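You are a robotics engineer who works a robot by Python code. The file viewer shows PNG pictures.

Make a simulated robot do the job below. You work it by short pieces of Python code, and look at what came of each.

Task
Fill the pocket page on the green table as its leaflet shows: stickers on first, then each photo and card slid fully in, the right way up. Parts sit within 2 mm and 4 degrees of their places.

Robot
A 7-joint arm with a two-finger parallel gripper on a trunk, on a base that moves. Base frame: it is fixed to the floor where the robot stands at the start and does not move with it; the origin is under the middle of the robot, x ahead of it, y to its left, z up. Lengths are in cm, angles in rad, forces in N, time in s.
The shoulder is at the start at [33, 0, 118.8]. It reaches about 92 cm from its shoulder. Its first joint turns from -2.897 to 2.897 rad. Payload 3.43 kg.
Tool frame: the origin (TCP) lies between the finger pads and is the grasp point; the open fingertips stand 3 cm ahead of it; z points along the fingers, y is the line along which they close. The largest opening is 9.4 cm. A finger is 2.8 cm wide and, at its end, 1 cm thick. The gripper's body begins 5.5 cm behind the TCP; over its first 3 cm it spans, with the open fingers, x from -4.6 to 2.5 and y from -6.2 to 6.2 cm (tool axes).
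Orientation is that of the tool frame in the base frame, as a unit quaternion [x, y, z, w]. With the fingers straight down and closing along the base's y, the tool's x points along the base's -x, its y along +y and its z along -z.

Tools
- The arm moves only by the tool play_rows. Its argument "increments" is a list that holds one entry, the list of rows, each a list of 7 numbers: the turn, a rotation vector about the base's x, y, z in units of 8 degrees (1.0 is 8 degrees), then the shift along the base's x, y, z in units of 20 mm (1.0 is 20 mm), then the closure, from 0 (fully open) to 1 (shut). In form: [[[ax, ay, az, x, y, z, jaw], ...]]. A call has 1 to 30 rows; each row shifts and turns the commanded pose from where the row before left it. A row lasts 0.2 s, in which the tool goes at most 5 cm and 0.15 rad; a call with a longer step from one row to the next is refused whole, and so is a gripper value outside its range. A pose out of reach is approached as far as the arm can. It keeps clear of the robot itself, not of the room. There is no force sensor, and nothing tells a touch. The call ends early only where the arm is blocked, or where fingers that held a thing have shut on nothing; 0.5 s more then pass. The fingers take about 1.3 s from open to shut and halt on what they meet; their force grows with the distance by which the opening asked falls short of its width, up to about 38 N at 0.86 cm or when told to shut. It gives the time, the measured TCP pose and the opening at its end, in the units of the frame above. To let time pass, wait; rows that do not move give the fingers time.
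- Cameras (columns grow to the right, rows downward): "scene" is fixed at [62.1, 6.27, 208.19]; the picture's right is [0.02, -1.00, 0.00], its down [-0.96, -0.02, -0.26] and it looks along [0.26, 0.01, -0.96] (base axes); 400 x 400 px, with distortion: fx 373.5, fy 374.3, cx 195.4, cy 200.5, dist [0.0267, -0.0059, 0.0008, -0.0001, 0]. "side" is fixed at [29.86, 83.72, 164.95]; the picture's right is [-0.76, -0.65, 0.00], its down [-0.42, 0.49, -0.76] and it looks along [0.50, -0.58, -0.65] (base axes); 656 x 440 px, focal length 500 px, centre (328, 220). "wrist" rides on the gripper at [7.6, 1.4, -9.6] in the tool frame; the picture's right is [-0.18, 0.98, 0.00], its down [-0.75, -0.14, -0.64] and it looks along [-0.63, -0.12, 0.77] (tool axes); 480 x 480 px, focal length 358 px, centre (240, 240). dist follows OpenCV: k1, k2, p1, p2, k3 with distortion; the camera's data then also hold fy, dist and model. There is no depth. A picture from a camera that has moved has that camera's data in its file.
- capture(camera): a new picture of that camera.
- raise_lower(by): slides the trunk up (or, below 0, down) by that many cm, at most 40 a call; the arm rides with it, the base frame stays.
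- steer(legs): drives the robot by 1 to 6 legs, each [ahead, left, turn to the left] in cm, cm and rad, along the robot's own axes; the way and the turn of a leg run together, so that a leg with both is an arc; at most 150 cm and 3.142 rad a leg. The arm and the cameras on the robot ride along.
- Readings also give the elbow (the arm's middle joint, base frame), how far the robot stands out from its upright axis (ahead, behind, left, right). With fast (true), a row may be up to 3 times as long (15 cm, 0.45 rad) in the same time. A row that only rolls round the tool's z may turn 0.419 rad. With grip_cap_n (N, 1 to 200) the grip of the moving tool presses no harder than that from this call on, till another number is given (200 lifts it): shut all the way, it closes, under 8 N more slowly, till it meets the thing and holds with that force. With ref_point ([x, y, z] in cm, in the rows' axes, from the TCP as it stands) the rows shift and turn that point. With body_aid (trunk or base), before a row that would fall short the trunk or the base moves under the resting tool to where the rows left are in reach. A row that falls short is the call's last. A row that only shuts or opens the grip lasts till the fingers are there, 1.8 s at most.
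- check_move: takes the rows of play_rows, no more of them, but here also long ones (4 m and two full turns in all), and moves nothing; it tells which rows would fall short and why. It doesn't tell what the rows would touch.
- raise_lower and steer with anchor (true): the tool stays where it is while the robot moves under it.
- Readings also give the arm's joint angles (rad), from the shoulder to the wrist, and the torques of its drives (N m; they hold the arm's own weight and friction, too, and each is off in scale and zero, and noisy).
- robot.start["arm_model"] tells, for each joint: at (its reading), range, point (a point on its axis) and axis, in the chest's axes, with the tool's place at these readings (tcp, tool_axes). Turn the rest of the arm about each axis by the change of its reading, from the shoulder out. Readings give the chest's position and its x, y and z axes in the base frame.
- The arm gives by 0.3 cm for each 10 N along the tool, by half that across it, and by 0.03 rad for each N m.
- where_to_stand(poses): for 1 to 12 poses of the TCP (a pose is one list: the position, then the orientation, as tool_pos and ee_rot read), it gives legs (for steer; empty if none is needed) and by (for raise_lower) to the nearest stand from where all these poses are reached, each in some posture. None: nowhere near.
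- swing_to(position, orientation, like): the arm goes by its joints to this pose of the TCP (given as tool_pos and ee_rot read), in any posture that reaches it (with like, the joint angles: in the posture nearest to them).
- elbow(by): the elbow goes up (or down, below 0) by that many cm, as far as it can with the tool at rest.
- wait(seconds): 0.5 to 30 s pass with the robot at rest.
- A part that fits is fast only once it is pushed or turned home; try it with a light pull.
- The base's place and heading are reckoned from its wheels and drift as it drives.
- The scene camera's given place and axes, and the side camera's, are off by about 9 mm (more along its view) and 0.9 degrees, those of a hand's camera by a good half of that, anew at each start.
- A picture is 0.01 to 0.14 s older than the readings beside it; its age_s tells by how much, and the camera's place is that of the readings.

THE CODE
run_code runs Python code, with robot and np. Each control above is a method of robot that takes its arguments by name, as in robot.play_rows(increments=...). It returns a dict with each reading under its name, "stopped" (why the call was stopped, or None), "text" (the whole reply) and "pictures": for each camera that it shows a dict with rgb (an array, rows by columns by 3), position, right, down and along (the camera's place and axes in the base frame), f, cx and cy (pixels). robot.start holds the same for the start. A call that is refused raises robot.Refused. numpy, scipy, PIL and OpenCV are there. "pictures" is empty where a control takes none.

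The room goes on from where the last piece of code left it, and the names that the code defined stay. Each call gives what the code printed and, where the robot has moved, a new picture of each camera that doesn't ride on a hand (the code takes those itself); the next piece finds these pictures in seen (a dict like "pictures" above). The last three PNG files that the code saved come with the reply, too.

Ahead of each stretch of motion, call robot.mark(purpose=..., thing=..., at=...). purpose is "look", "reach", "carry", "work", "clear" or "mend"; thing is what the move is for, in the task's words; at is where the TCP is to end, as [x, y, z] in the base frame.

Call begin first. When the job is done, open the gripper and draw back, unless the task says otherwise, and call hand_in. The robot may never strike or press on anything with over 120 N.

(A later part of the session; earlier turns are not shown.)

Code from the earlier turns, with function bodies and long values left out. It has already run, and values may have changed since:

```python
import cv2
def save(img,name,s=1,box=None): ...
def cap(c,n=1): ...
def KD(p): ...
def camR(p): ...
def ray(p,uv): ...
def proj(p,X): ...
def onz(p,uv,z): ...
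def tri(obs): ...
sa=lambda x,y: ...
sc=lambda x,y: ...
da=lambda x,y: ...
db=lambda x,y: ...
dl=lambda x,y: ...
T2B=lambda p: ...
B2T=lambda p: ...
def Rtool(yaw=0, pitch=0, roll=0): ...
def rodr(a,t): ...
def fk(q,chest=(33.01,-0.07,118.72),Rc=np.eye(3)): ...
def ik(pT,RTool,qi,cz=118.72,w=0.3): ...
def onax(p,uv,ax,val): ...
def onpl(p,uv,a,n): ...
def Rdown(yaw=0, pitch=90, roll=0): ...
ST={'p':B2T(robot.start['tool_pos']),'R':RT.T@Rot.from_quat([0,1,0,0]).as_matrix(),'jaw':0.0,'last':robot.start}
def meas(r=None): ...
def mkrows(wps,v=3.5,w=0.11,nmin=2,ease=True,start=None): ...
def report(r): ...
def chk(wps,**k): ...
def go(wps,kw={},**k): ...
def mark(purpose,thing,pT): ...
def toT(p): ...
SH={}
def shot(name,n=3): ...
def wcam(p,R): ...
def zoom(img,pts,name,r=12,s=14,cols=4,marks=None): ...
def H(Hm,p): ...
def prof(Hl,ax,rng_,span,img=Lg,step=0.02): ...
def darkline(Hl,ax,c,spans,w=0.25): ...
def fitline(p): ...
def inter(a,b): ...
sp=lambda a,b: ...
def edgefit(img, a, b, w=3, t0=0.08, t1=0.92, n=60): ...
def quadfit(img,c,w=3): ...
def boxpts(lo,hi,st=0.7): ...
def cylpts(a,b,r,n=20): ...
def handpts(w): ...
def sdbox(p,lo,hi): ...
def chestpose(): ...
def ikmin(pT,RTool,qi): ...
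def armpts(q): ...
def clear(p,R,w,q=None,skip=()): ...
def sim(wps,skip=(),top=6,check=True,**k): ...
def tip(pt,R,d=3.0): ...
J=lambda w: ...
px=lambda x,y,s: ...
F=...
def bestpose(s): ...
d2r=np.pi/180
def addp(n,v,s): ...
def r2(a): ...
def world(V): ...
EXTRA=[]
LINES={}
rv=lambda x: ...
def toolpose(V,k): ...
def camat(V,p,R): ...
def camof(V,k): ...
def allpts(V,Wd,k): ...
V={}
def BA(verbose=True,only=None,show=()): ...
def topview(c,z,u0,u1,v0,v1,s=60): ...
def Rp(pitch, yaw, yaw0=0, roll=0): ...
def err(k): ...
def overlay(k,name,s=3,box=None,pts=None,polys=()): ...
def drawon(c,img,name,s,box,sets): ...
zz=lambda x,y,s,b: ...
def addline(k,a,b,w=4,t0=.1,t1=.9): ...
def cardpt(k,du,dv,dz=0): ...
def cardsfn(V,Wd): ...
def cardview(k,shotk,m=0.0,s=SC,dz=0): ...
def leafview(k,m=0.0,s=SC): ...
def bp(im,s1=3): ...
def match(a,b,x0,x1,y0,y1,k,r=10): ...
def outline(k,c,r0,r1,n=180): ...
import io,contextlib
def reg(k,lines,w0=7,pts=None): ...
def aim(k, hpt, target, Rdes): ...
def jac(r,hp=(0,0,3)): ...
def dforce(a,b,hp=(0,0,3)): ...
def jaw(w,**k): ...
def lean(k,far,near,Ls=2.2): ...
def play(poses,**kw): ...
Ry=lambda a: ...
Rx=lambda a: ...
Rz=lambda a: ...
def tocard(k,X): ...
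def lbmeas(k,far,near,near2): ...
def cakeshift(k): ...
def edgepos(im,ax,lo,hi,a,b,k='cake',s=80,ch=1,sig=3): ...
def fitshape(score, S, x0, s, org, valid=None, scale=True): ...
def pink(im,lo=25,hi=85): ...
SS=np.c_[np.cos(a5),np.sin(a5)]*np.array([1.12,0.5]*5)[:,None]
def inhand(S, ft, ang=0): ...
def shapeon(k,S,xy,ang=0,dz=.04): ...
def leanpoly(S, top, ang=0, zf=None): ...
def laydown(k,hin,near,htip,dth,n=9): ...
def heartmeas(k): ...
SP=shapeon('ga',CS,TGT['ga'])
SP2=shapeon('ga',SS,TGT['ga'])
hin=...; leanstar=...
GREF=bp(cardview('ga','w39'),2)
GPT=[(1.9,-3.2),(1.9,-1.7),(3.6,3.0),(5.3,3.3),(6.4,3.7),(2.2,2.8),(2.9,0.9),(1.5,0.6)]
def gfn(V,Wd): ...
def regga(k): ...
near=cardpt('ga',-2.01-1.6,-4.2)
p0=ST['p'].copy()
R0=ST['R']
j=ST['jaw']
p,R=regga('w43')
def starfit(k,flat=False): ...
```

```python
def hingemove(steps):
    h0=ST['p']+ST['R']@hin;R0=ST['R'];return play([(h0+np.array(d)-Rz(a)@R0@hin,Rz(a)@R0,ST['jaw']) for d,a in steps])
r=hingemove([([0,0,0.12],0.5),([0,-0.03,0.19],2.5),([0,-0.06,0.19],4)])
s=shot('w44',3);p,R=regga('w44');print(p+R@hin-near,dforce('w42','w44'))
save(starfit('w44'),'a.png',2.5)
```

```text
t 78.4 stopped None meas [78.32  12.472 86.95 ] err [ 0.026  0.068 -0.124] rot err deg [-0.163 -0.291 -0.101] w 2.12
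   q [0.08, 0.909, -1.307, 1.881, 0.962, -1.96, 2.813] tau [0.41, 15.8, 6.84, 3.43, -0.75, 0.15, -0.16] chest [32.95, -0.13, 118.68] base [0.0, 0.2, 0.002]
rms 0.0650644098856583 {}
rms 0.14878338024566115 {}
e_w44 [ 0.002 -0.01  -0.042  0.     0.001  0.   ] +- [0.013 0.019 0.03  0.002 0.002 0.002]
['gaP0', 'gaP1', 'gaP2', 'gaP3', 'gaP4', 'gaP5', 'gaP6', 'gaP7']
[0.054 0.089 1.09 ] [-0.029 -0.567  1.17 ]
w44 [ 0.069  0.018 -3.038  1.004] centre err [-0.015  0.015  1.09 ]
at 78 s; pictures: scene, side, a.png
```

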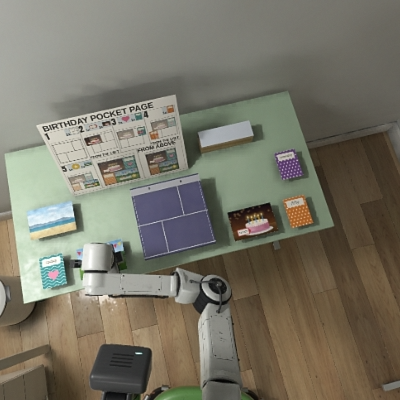

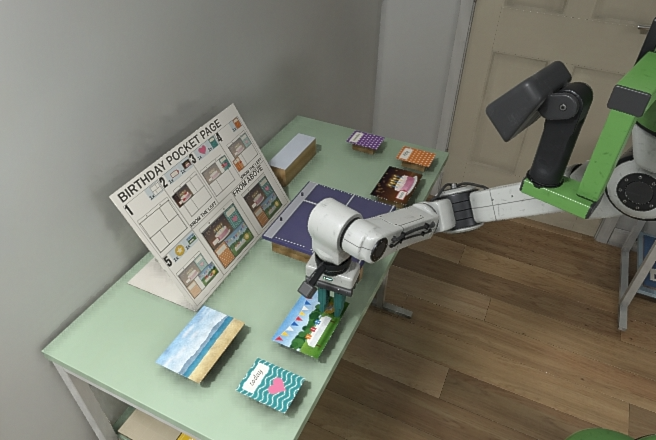

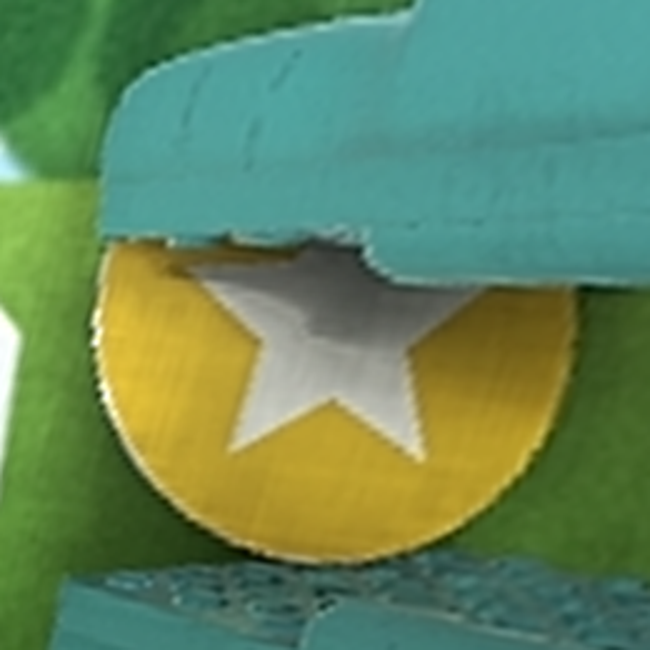

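```python
r=hingemove([([0.04,-0.12,0],0),([0.04,-0.12,-0.07],0),([0.04,-0.12,-0.17],0)])
s=shot('w45',3);p,R=regga('w45');print(p+R@hin-near,dforce('w44','w45'))
save(starfit('w45'),'a.png',2.5)
```

```text
t 79.3 stopped None meas [78.424 12.36  86.84 ] err [ 0.091  0.077 -0.064] rot err deg [-0.075 -0.218 -0.1  ] w 2.11
   q [0.105, 0.951, -1.358, 1.885, 1.004, -1.916, 2.84] tau [1.13, 15.72, 6.49, 3.31, -0.86, -0.01, -0.07] chest [32.95, -0.12, 118.63] base [0.0, 0.2, 0.002]
rms 0.10217456379900876 {}
rms 0.15562573615215197 {}
e_w45 [ 0.035 -0.016 -0.029 -0.     0.001 -0.001] +- [0.012 0.018 0.029 0.002 0.002 0.002]
['gaP0', 'gaP1', 'gaP2', 'gaP3', 'gaP4', 'gaP5', 'gaP6', 'gaP7']
[ 0.146 -0.068  0.974] [-0.392  0.832  0.787]
w45 [-0.037  0.01  -0.335  0.997] centre err [ 0.087 -0.036  0.974]
at 79 s; pictures: scene, side, a.png
```

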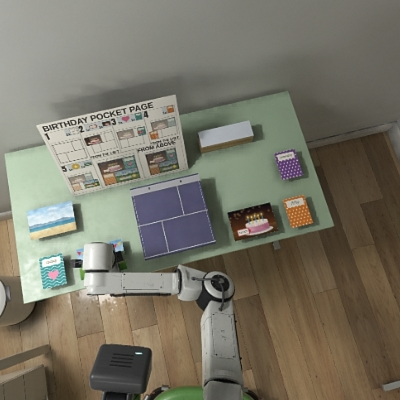

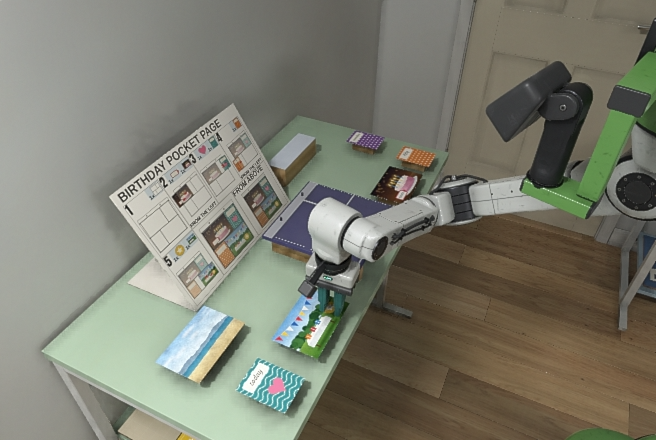

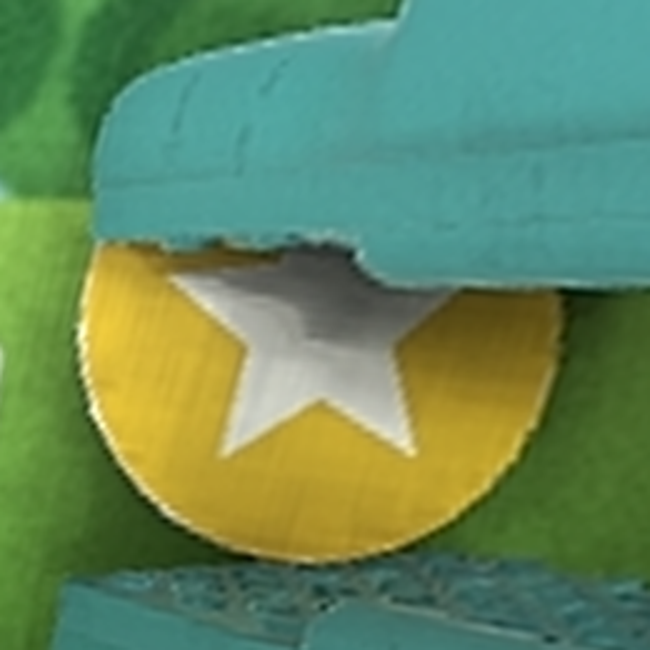

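```python
r=play([(ST['p']+[0,0,-0.03],ST['R'],J(2.5))]*3)
s=shot('w46',3);p,R=regga('w46');print(p+R@hin-near,dforce('w44','w46'))
save(starfit('w46',True),'a.png',2.5)
overlay('w46','b.png',7,(150,100,300,230),pts={},polys=[SP,SP2])
```

```text
t 80.0 stopped None meas [78.448 12.219 86.72 ] err [ 0.115 -0.064 -0.154] rot err deg [-0.075 -0.218 -0.1  ] w 2.53
   q [0.105, 0.951, -1.358, 1.883, 1.004, -1.915, 2.838] tau [0.3, 16.02, 6.97, 2.5, -1.07, 0.2, -0.15] chest [32.95, -0.12, 118.63] base [0.0, 0.2, 0.002]
rms 0.10493918745503952 {}
rms 0.12946234126407516 {}
e_w46 [-0.053  0.022  0.016  0.     0.     0.   ] +- [0.012 0.018 0.029 0.002 0.002 0.002]
['gaP0', 'gaP1', 'gaP2', 'gaP3', 'gaP4', 'gaP5', 'gaP6', 'gaP7']
[ 0.174 -0.086  0.884] [-1.914  0.103  1.438]
w46 [ 0.395 -0.091  4.091  1.024] centre err [-0.091 -0.4    0.   ]
at 80 s; pictures: scene, side, a.png, b.png
```

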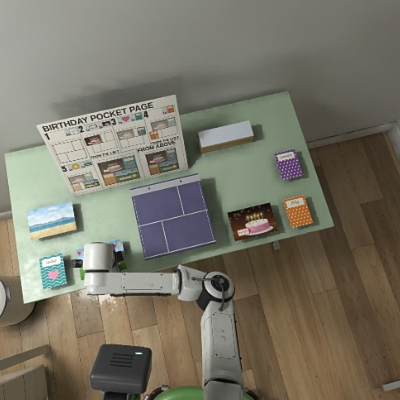

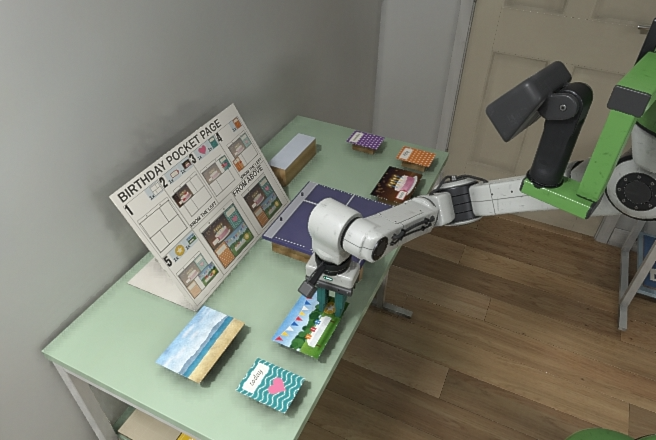

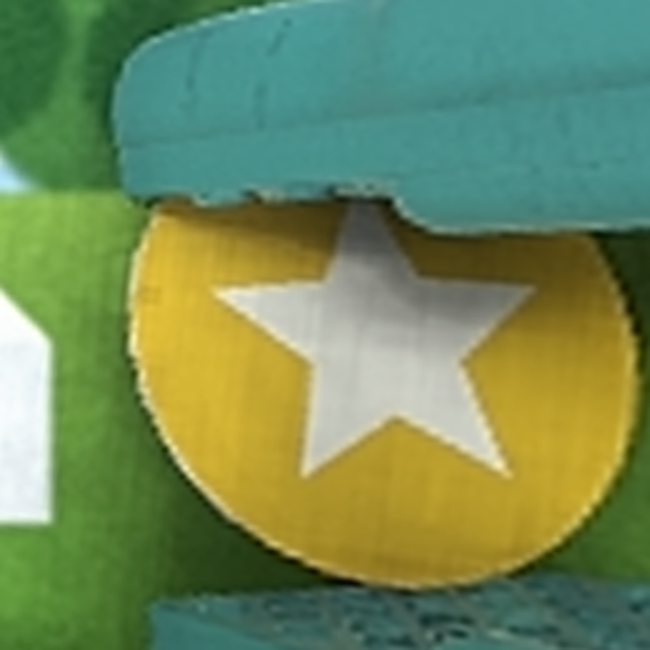

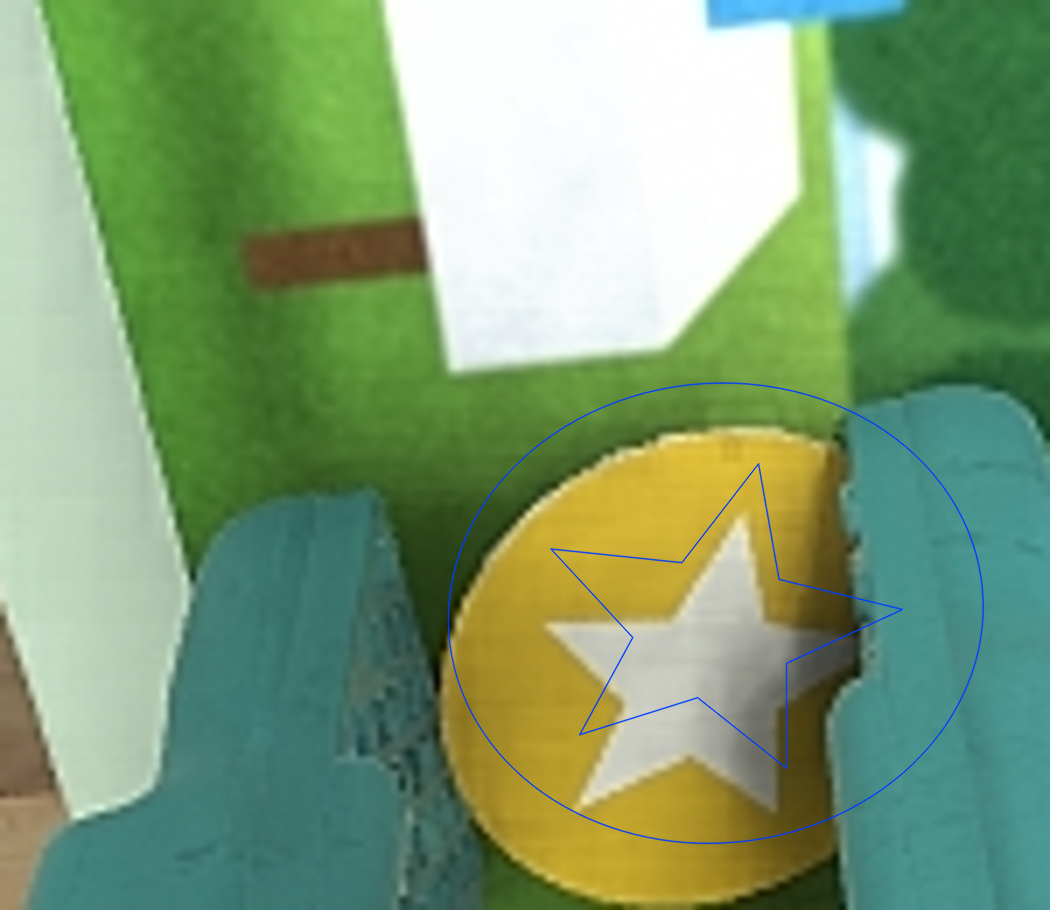

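```python
hin=np.array([0.0,-1.26,2.33]);starfit('w46')
r=hingemove([([0.04,0.01,0.06],0),([0.14,0.02,0.06],0),([0.14,0.02,-0.05],0),([0.14,0.02,-0.2],0)])
s=shot('w47',3);p,R=regga('w47');print(p+R@hin-near,dforce('w44','w47'))
save(starfit('w47'),'a.png',2.5)
```

```text
w46 [-0.025  0.014  0.307  0.998] centre err [-0.077 -0.082  0.883]
t 81.1 stopped None meas [78.605 12.301 86.7  ] err [ 0.131 -0.003  0.026] rot err deg [-0.09  -0.379 -0.101] w 2.54
   q [0.103, 0.951, -1.358, 1.878, 1.0, -1.911, 2.834] tau [-0.04, 16.02, 6.77, 2.02, -1.01, 0.27, -0.2] chest [32.95, -0.13, 118.63] base [0.0, 0.2, 0.002]
rms 0.12420876248235692 {}
rms 0.16354953510750533 {}
e_w47 [ 0.009 -0.014 -0.012  0.     0.001  0.001] +- [0.012 0.018 0.029 0.002 0.002 0.002]
['gaP0', 'gaP1', 'gaP2', 'gaP3', 'gaP4', 'gaP5', 'gaP6', 'gaP7']
[ 0.105 -0.121  0.824] [-2.145 -0.176  2.424]
w47 [-0.046  0.01   0.454  0.991] centre err [ 0.067 -0.081  0.824]
at 81 s; pictures: scene, side, a.png
```

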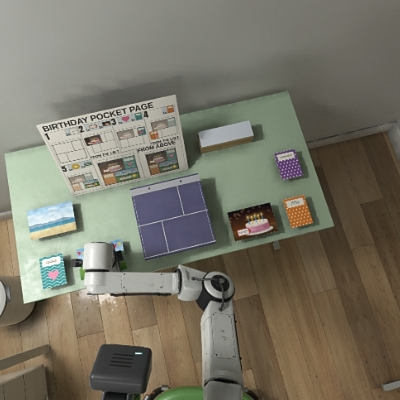

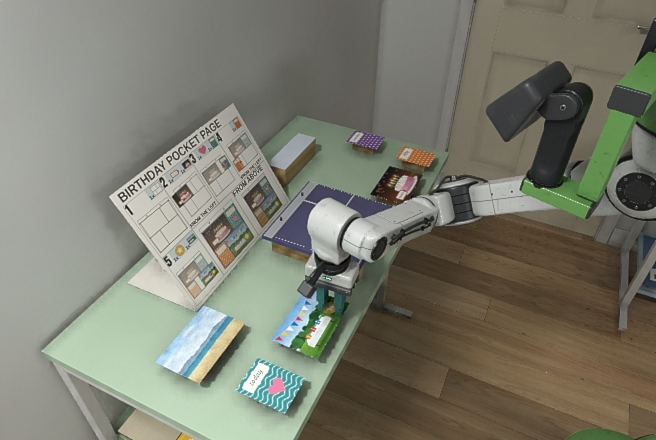

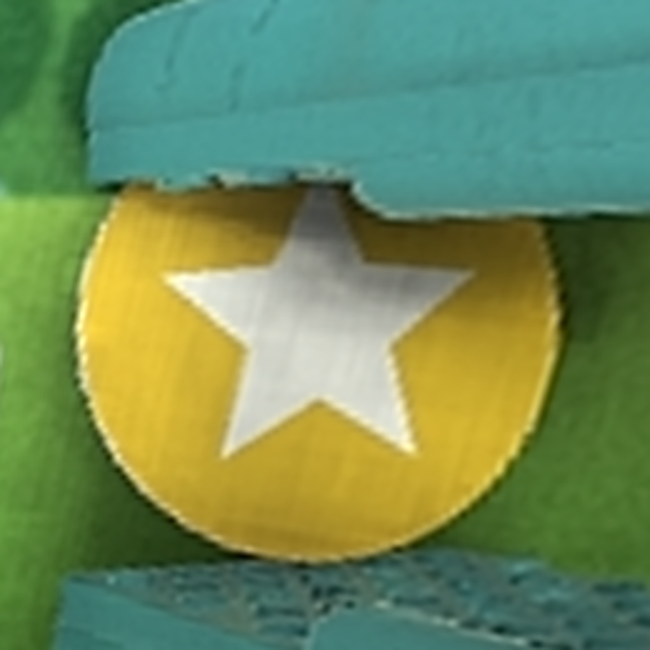

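```python
p0=ST['p'].copy();R0=ST['R'];j=ST['jaw']
r=play([(p0+[0,0.02,0.16],R0,j),(p0+[-0.01,0.08,0.16],R0,j),(p0+[-0.01,0.08,0.05],R0,j),(p0+[-0.01,0.08,-0.05],R0,j)])
s=shot('w48',3);p,R=regga('w48');print(p+R@hin-near,dforce('w44','w48'));im=starfit('w48')
save(im,'a.png',2)
```

```text
t 82.1 stopped None meas [78.622 12.4   86.69 ] err [0.158 0.016 0.066] rot err deg [-0.09  -0.379 -0.101] w 2.54
   q [0.099, 0.951, -1.356, 1.876, 1.0, -1.913, 2.834] tau [0.26, 15.66, 6.56, 1.79, -1.01, 0.22, -0.17] chest [32.95, -0.13, 118.64] base [0.0, 0.2, 0.002]
rms 0.12011691193857299 {}
rms 0.1530337889753621 {}
e_w48 [-0.051  0.017 -0.004  0.     0.001  0.001] +- [0.012 0.018 0.029 0.002 0.002 0.002]
['gaP0', 'gaP1', 'gaP2', 'gaP3', 'gaP4', 'gaP5', 'gaP6', 'gaP7']
[0.057 0.008 0.811] [-2.34   0.107  3.416]
w48 [ 0.005  0.012 -2.141  0.995] centre err [ 0.022 -0.002  0.811]
at 82 s; pictures: scene, side, a.png
```

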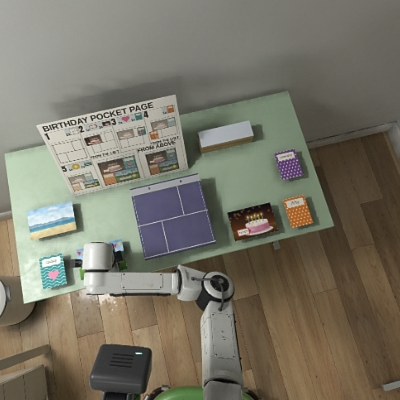

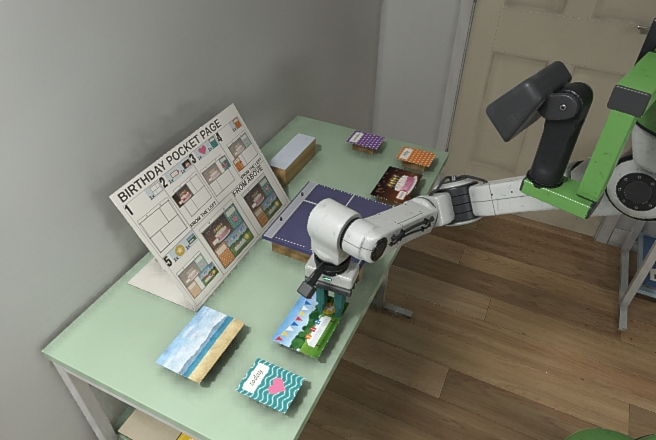

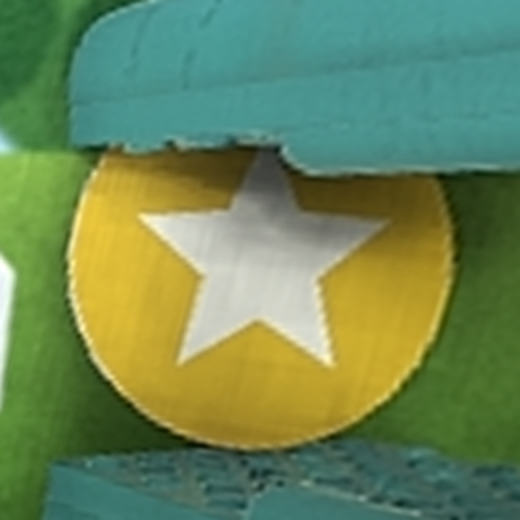

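```python
r=play([(ST['p']+[0,-0.04,-0.02],ST['R'],ST['jaw'])]+[(ST['p']+[0,-0.04,-0.02],ST['R'],J(2.85))]*3)
s=shot('w49',3);p,R=regga('w49');print(p+R@hin-near,dforce('w44','w49'))
save(starfit('w49',True),'a.png',2)
overlay('w49','b.png',7,(150,100,300,230),pts={},polys=[SP,SP2])
```

```text
t 83.1 stopped None meas [78.537 12.433 86.66 ] err [0.074 0.09  0.056] rot err deg [-0.09  -0.379 -0.101] w 2.83
   q [0.103, 0.949, -1.358, 1.878, 0.997, -1.911, 2.833] tau [1.02, 15.81, 6.44, 2.16, -0.95, -0.22, -0.11] chest [32.95, -0.12, 118.63] base [0.0, 0.2, 0.002]
rms 0.13070648824276898 {}
rms 0.1510497105633412 {}
e_w49 [-0.021  0.014 -0.028  0.     0.001  0.   ] +- [0.012 0.018 0.029 0.002 0.002 0.002]
['gaP0', 'gaP1', 'gaP2', 'gaP3', 'gaP4', 'gaP5', 'gaP6', 'gaP7']
[ 0.04  -0.013  0.75 ] [-1.063  1.778  2.276]
w49 [ 0.287 -0.162  2.365  1.01 ] centre err [-0.162 -0.292  0.   ]
at 83 s; pictures: scene, side, a.png, b.png
```

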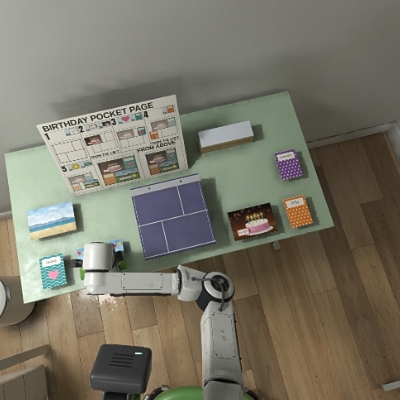

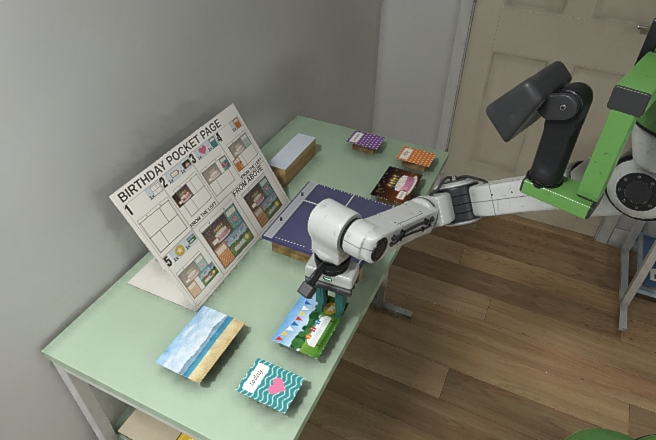

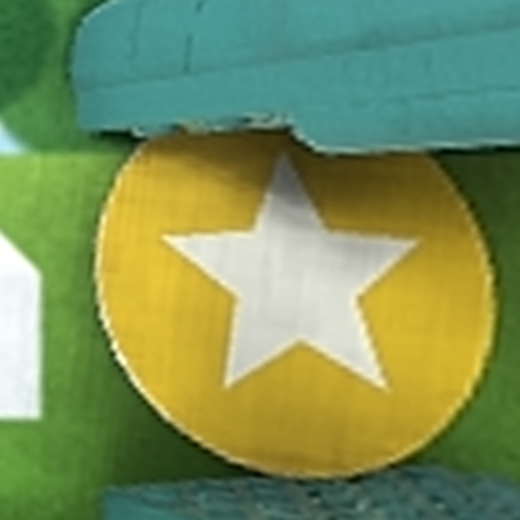

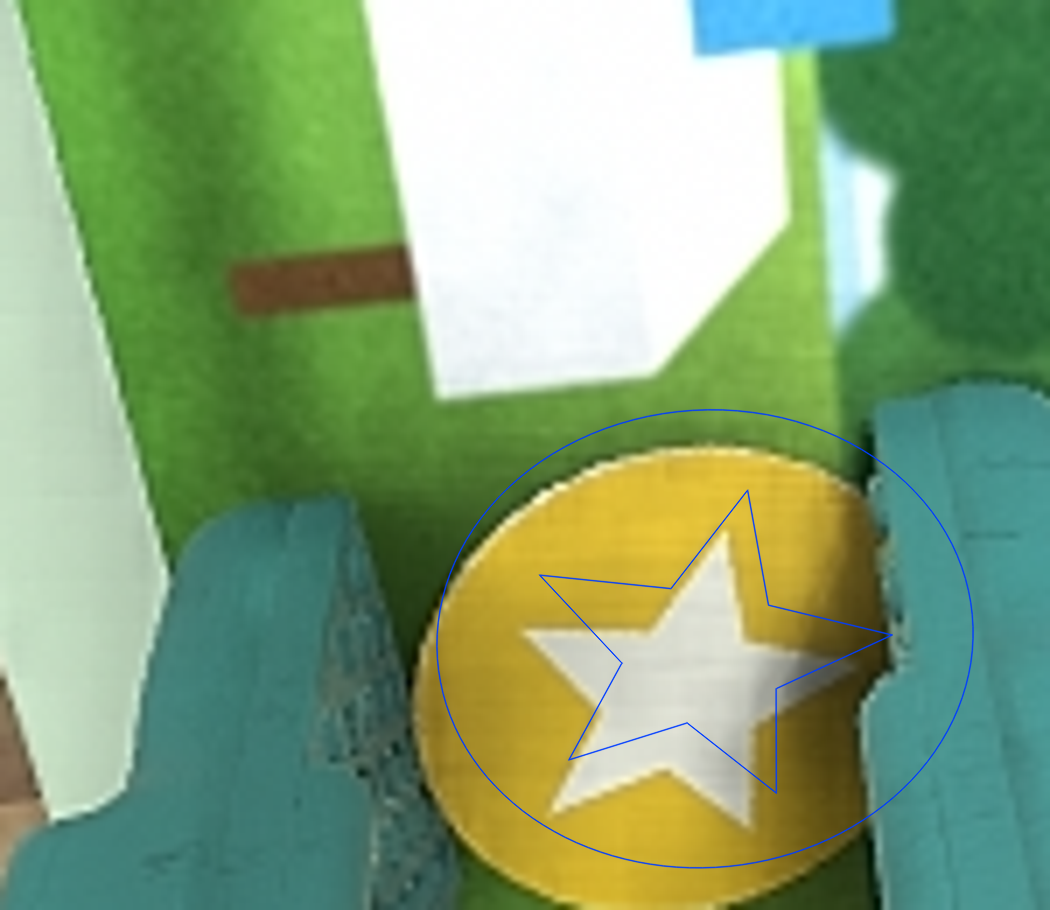

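```python
hin=np.array([0.0,-1.42,2.33]);starfit('w49')
mark('mend','star sticker',ST['p']+[0,0,0.2])
hin=np.array([0.0,-1.1,2.33]);h0=ST['p']+ST['R']@hin;R0=ST['R'];R1=Ry(2.4)@R0;j=ST['jaw'];d=np.array([-0.08,0,0.68])
r=play([(h0+[0,0,0.3]-R0@hin,R0,j),(h0+d-R1@hin,R1,j)]+[(h0+d-R1@hin,R1,J(2.2))]*3)
s=shot('w50',3);p,R=regga('w50');print(p+R@hin-near,dforce('w44','w50'));im=starfit('w50')
save(im,'a.png',2)
```

```text
w49 [ 0.002  0.016 -1.791  0.991] centre err [-0.143 -0.032  0.748]
t 84.8 stopped None meas [78.646 12.3   87.11 ] err [ 0.166 -0.043 -0.126] rot err deg [-0.006 -0.183 -0.094] w 2.14
   q [0.098, 0.988, -1.354, 1.855, 1.077, -1.908, 2.845] tau [-0.13, 17.25, 7.63, 3.15, -0.93, 0.15, -0.13] chest [32.95, -0.12, 118.65] base [0.0, 0.2, 0.002]
rms 0.1643712068371163 {}
rms 0.1459642726082164 {}
e_w50 [-0.064  0.041  0.048  0.     0.    -0.   ] +- [0.013 0.019 0.029 0.002 0.002 0.002]
['gaP0', 'gaP1', 'gaP2', 'gaP3', 'gaP4', 'gaP5', 'gaP6', 'gaP7']
[0.19  0.004 1.4  ] [-0.478  0.007 -2.109]
w50 [ 0.036  0.054 -0.948  1.017] centre err [ 0.089 -0.037  1.4  ]
at 85 s; pictures: scene, side, a.png
```

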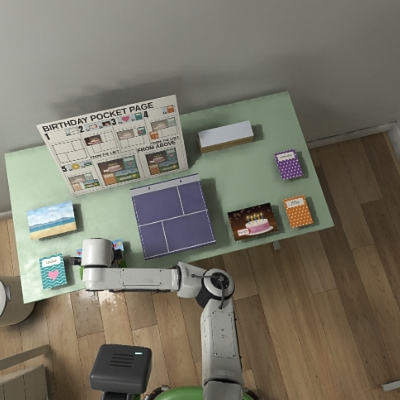

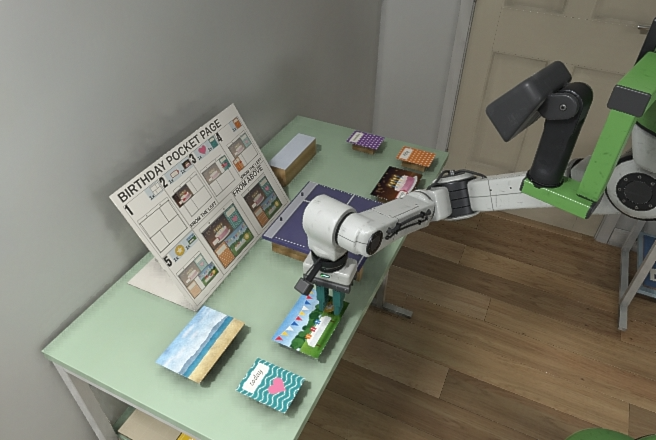

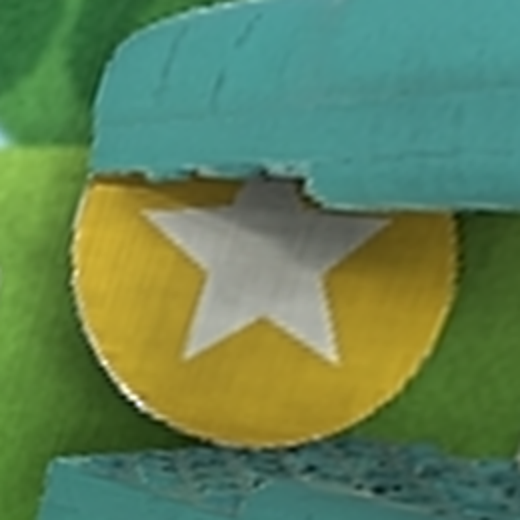

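```python
r=hingemove([([-0.08,0,-0.15],0),([-0.11,0,-0.3],0),([-0.11,0,-0.45],0),([-0.11,0,-0.59],0)])
s=shot('w51',3);p,R=regga('w51');print(p+R@hin-near,dforce('w50','w51'));im=starfit('w51')
save(im,'a.png',2)
```

```text
t 85.9 stopped None meas [78.476 12.398 86.74 ] err [0.106 0.055 0.094] rot err deg [-0.11  -0.417 -0.093] w 2.2
   q [0.099, 0.979, -1.361, 1.855, 1.065, -1.902, 2.843] tau [0.24, 15.35, 6.11, 2.34, -0.56, 0.1, -0.05] chest [32.94, -0.13, 118.66] base [0.0, 0.2, 0.002]
rms 0.15884350788210658 {}
rms 0.14943065715314832 {}
e_w51 [ 0.004 -0.032 -0.003  0.001  0.001  0.   ] +- [0.012 0.018 0.029 0.002 0.002 0.002]
['gaP0', 'gaP1', 'gaP2', 'gaP3', 'gaP4', 'gaP5', 'gaP6', 'gaP7']
[0.063 0.043 0.999] [0.5   0.213 4.819]
w51 [ 0.002  0.03  -2.505  1.004] centre err [0.02  0.036 0.999]
at 86 s; pictures: scene, side, a.png
```

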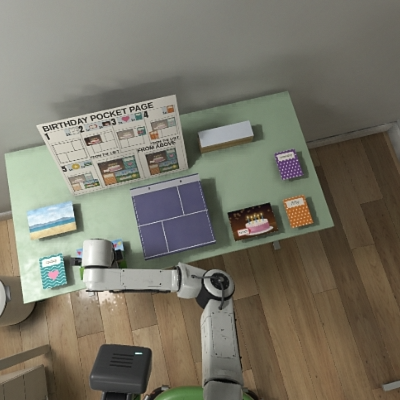

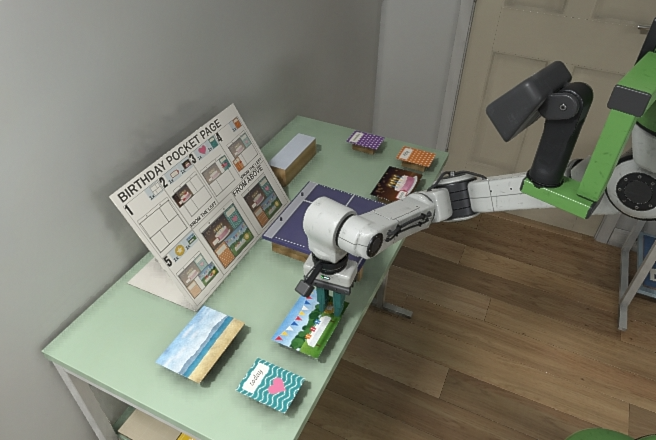

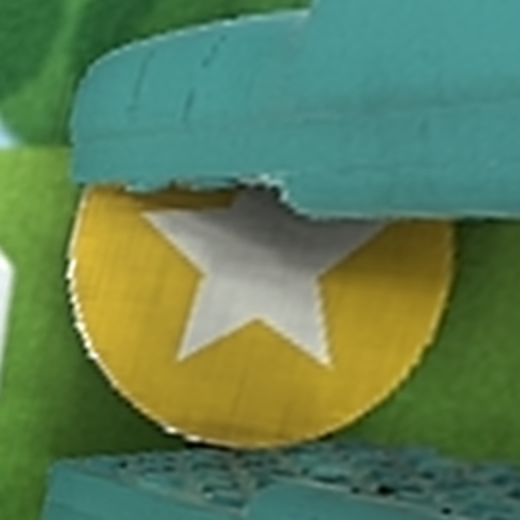

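```python
r=hingemove([([0,-0.02,0.24],0),([0.01,-0.09,0.24],0),([0.01,-0.09,0.1],0),([0.01,-0.09,-0.05],0)])
s=shot('w52',3);p,R=regga('w52');print(p+R@hin-near,dforce('w50','w52'))
buf=io.StringIO()
with contextlib.redirect_stdout(buf): im=starfit('w52')
print(buf.getvalue());import re
nums=[float(x) for x in re.findall(r'-?\d+\.\d*',buf.getvalue())]
if abs(nums[2])<2.2 and np.hypot(nums[4]-0.03,nums[5])<0.1:
    r=play([(ST['p'],ST['R'],J(2.55))]*3)
    s=shot('w53',3);p,R=regga('w53');print(p+R@hin-near,dforce('w50','w53'))
    save(starfit('w53',True),'a.png',2)
    overlay('w53','b.png',7,(150,100,300,230),pts={},polys=[SP,SP2])
```

```text
t 86.9 stopped None meas [78.626 12.378 86.56 ] err [ 0.246  0.125 -0.036] rot err deg [-0.022 -0.344 -0.094] w 2.15
   q [0.103, 0.976, -1.363, 1.854, 1.063, -1.901, 2.84] tau [-0.2, 16.0, 6.81, 1.69, -0.79, 0.08, -0.01] chest [32.94, -0.13, 118.66] base [0.0, 0.2, 0.002]
rms 0.050250852607146186 {}
rms 0.09222459093141178 {}
e_w52 [-0.129  0.083 -0.032  0.     0.001 -0.001] +- [0.011 0.018 0.028 0.002 0.002 0.002]
['gaP0', 'gaP1', 'gaP2', 'gaP3', 'gaP4', 'gaP5', 'gaP6', 'gaP7']
[0.029 0.017 0.8  ] [-0.46   0.378  4.255]
w52 [-0.165  0.058 -4.39   0.955] centre err [0.041 0.176 0.8  ]
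at 87 s; pictures: scene, side
```

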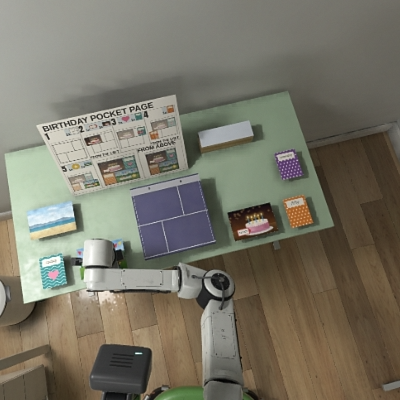

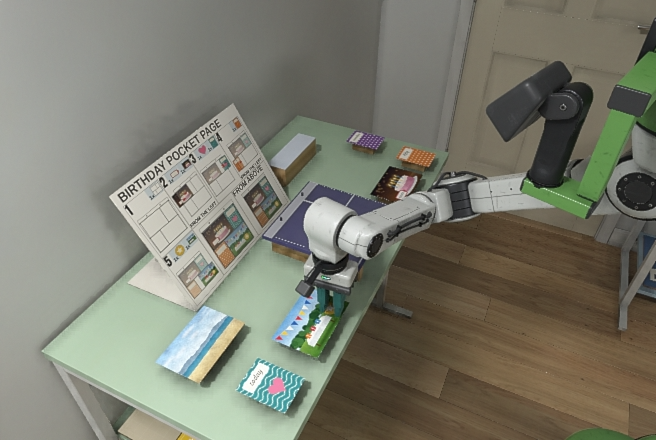

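```python
save(starfit('w52',True),'a.png',2.5)
overlay('w52','b.png',9,(150,100,300,230),pts={},polys=[SP,SP2])
for hz in (2.6,2.7,2.8,2.9,3.0):
    hin=np.array([0,-1.1,hz]);print(hz,end=' ');starfit('w52')
```

```text
w52 [ 0.123  0.027 -1.321  1.003] centre err [ 0.027 -0.128  0.   ]
2.6 w52 [-0.068  0.035 -3.328  0.968] centre err [0.036 0.081 0.53 ]
2.7 w52 [-0.031  0.031 -2.864  0.974] centre err [0.036 0.044 0.43 ]
2.8 w52 [ 0.005  0.028 -2.473  0.981] centre err [0.035 0.009 0.33 ]
2.9 w52 [ 0.043  0.026 -2.058  0.985] centre err [ 0.033 -0.029  0.23 ]
3.0 w52 [ 0.08   0.025 -1.677  0.993] centre err [ 0.03  -0.066  0.13 ]
at 87 s; pictures: a.png, b.png
```

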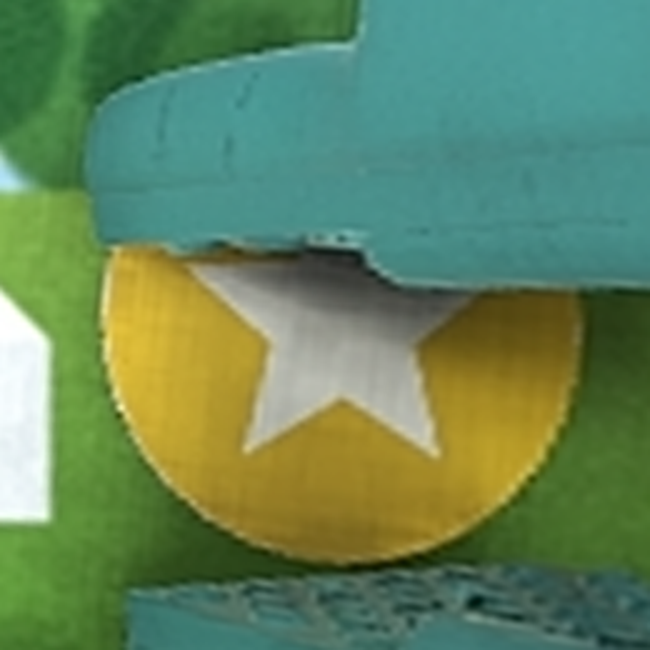

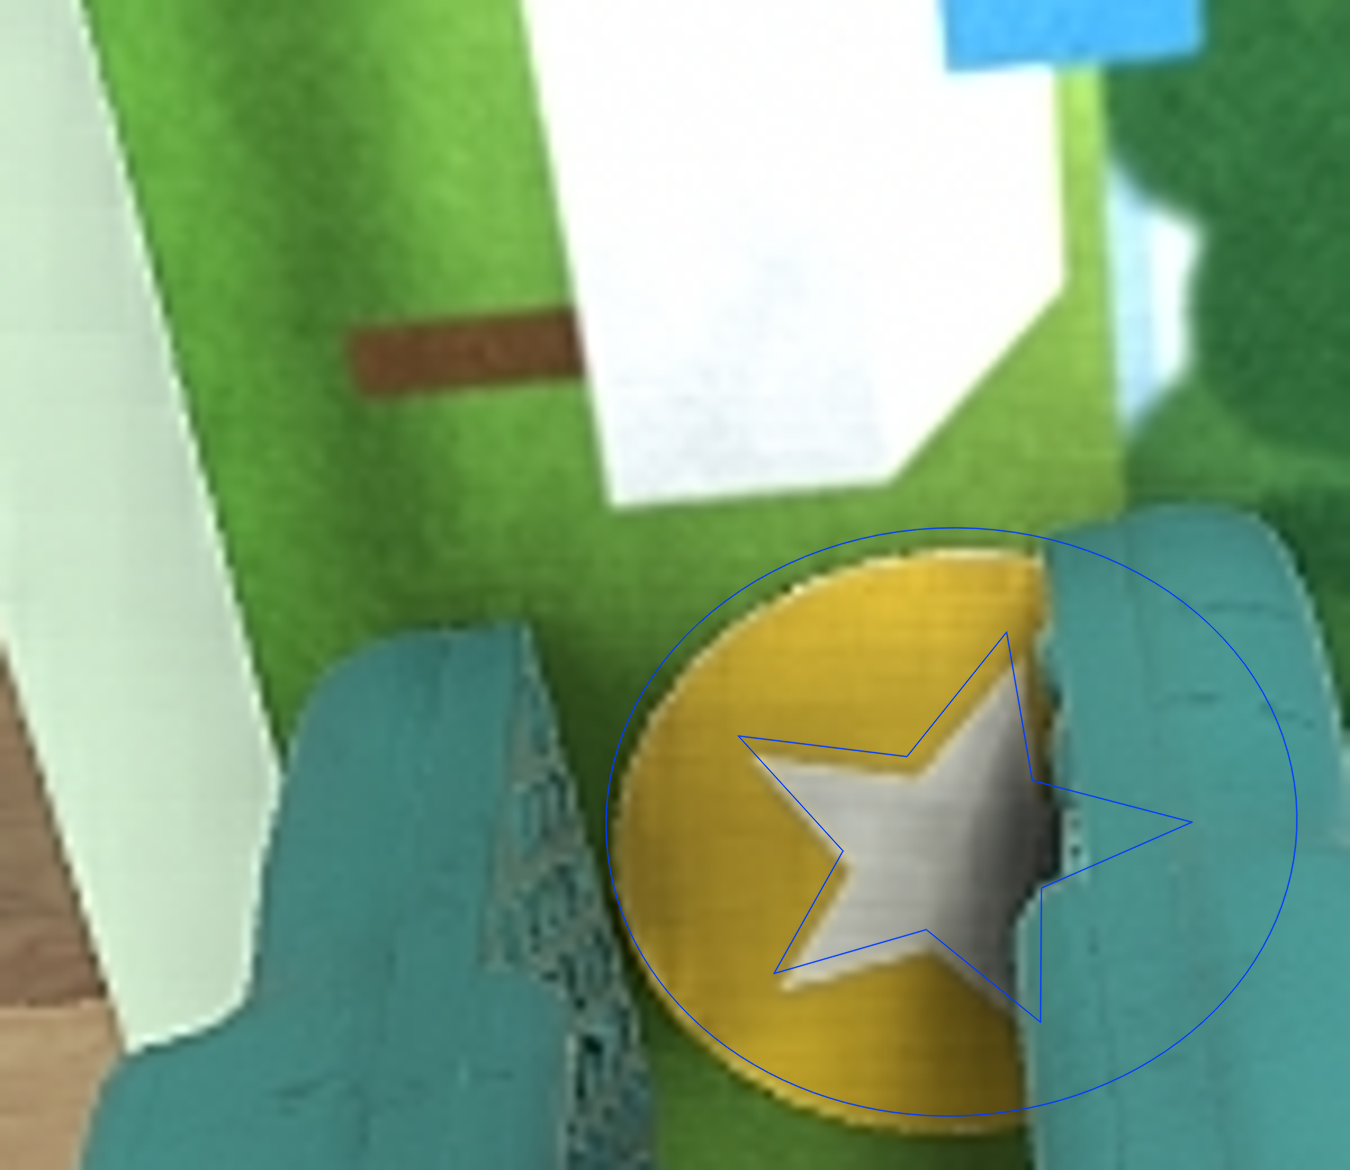

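```python
mark('work','star sticker',ST['p']+[0,0,-0.25])
p0=ST['p'].copy();R0=ST['R'];j=ST['jaw']
r=play([(p0+[0,0,-0.13],R0,j),(p0+[0,0,-0.26],R0,j)]+[(p0+[0,0,-0.26],R0,j)]*3)
s=shot('w53',2);print(dforce('w50','w53'))
mark('clear','star sticker',p0+[-0.3,-0.5,2.8])
r=go([(p0+[0,0,0.7],R0,None,0.6),(p0+[-0.3,-0.5,2.8],Rp(86,0,2),J(3.2))],v=1.5)
s=shot('w54',3);p,R=regga('w54');save(starfit('w54',True),'a.png',2)
overlay('w54','b.png',2.8,pts={},polys=[SP,SP2])
```

```text
t 88.0 stopped None meas [78.616 12.381 86.54 ] err [0.236 0.127 0.204] rot err deg [-0.037 -0.505 -0.094] w 2.16
   q [0.103, 0.974, -1.365, 1.857, 1.058, -1.901, 2.84] tau [-0.11, 14.24, 4.89, 1.22, -0.3, 0.11, -0.1] chest [32.94, -0.13, 118.66] base [0.0, 0.2, 0.002]
[0.515 0.152 8.935]
t 89.5 stopped None meas [78.227 11.823 89.17 ] err [ 0.146  0.07  -0.226] rot err deg [-0.18   0.166  0.132] w 3.23
   q [0.131, 0.993, -1.374, 1.96, 1.007, -1.927, 2.918] tau [-0.23, 16.35, 7.66, 1.96, -0.93, 0.04, -0.14] chest [32.96, -0.12, 118.64] base [0.0, 0.2, 0.002]
rms 0.04050833323442694 {}
rms 0.07975585454399536 {}
e_w54 [-0.024  0.131 -0.038 -0.     0.    -0.   ] +- [0.018 0.022 0.035 0.002 0.002 0.002]
['gaP0', 'gaP1', 'gaP2', 'gaP3', 'gaP4', 'gaP5', 'gaP6', 'gaP7']
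w54 [ 0.092  0.019 -1.854  1.043] centre err [ 0.019 -0.097  0.   ]
at 90 s; pictures: scene, side, a.png, b.png
```

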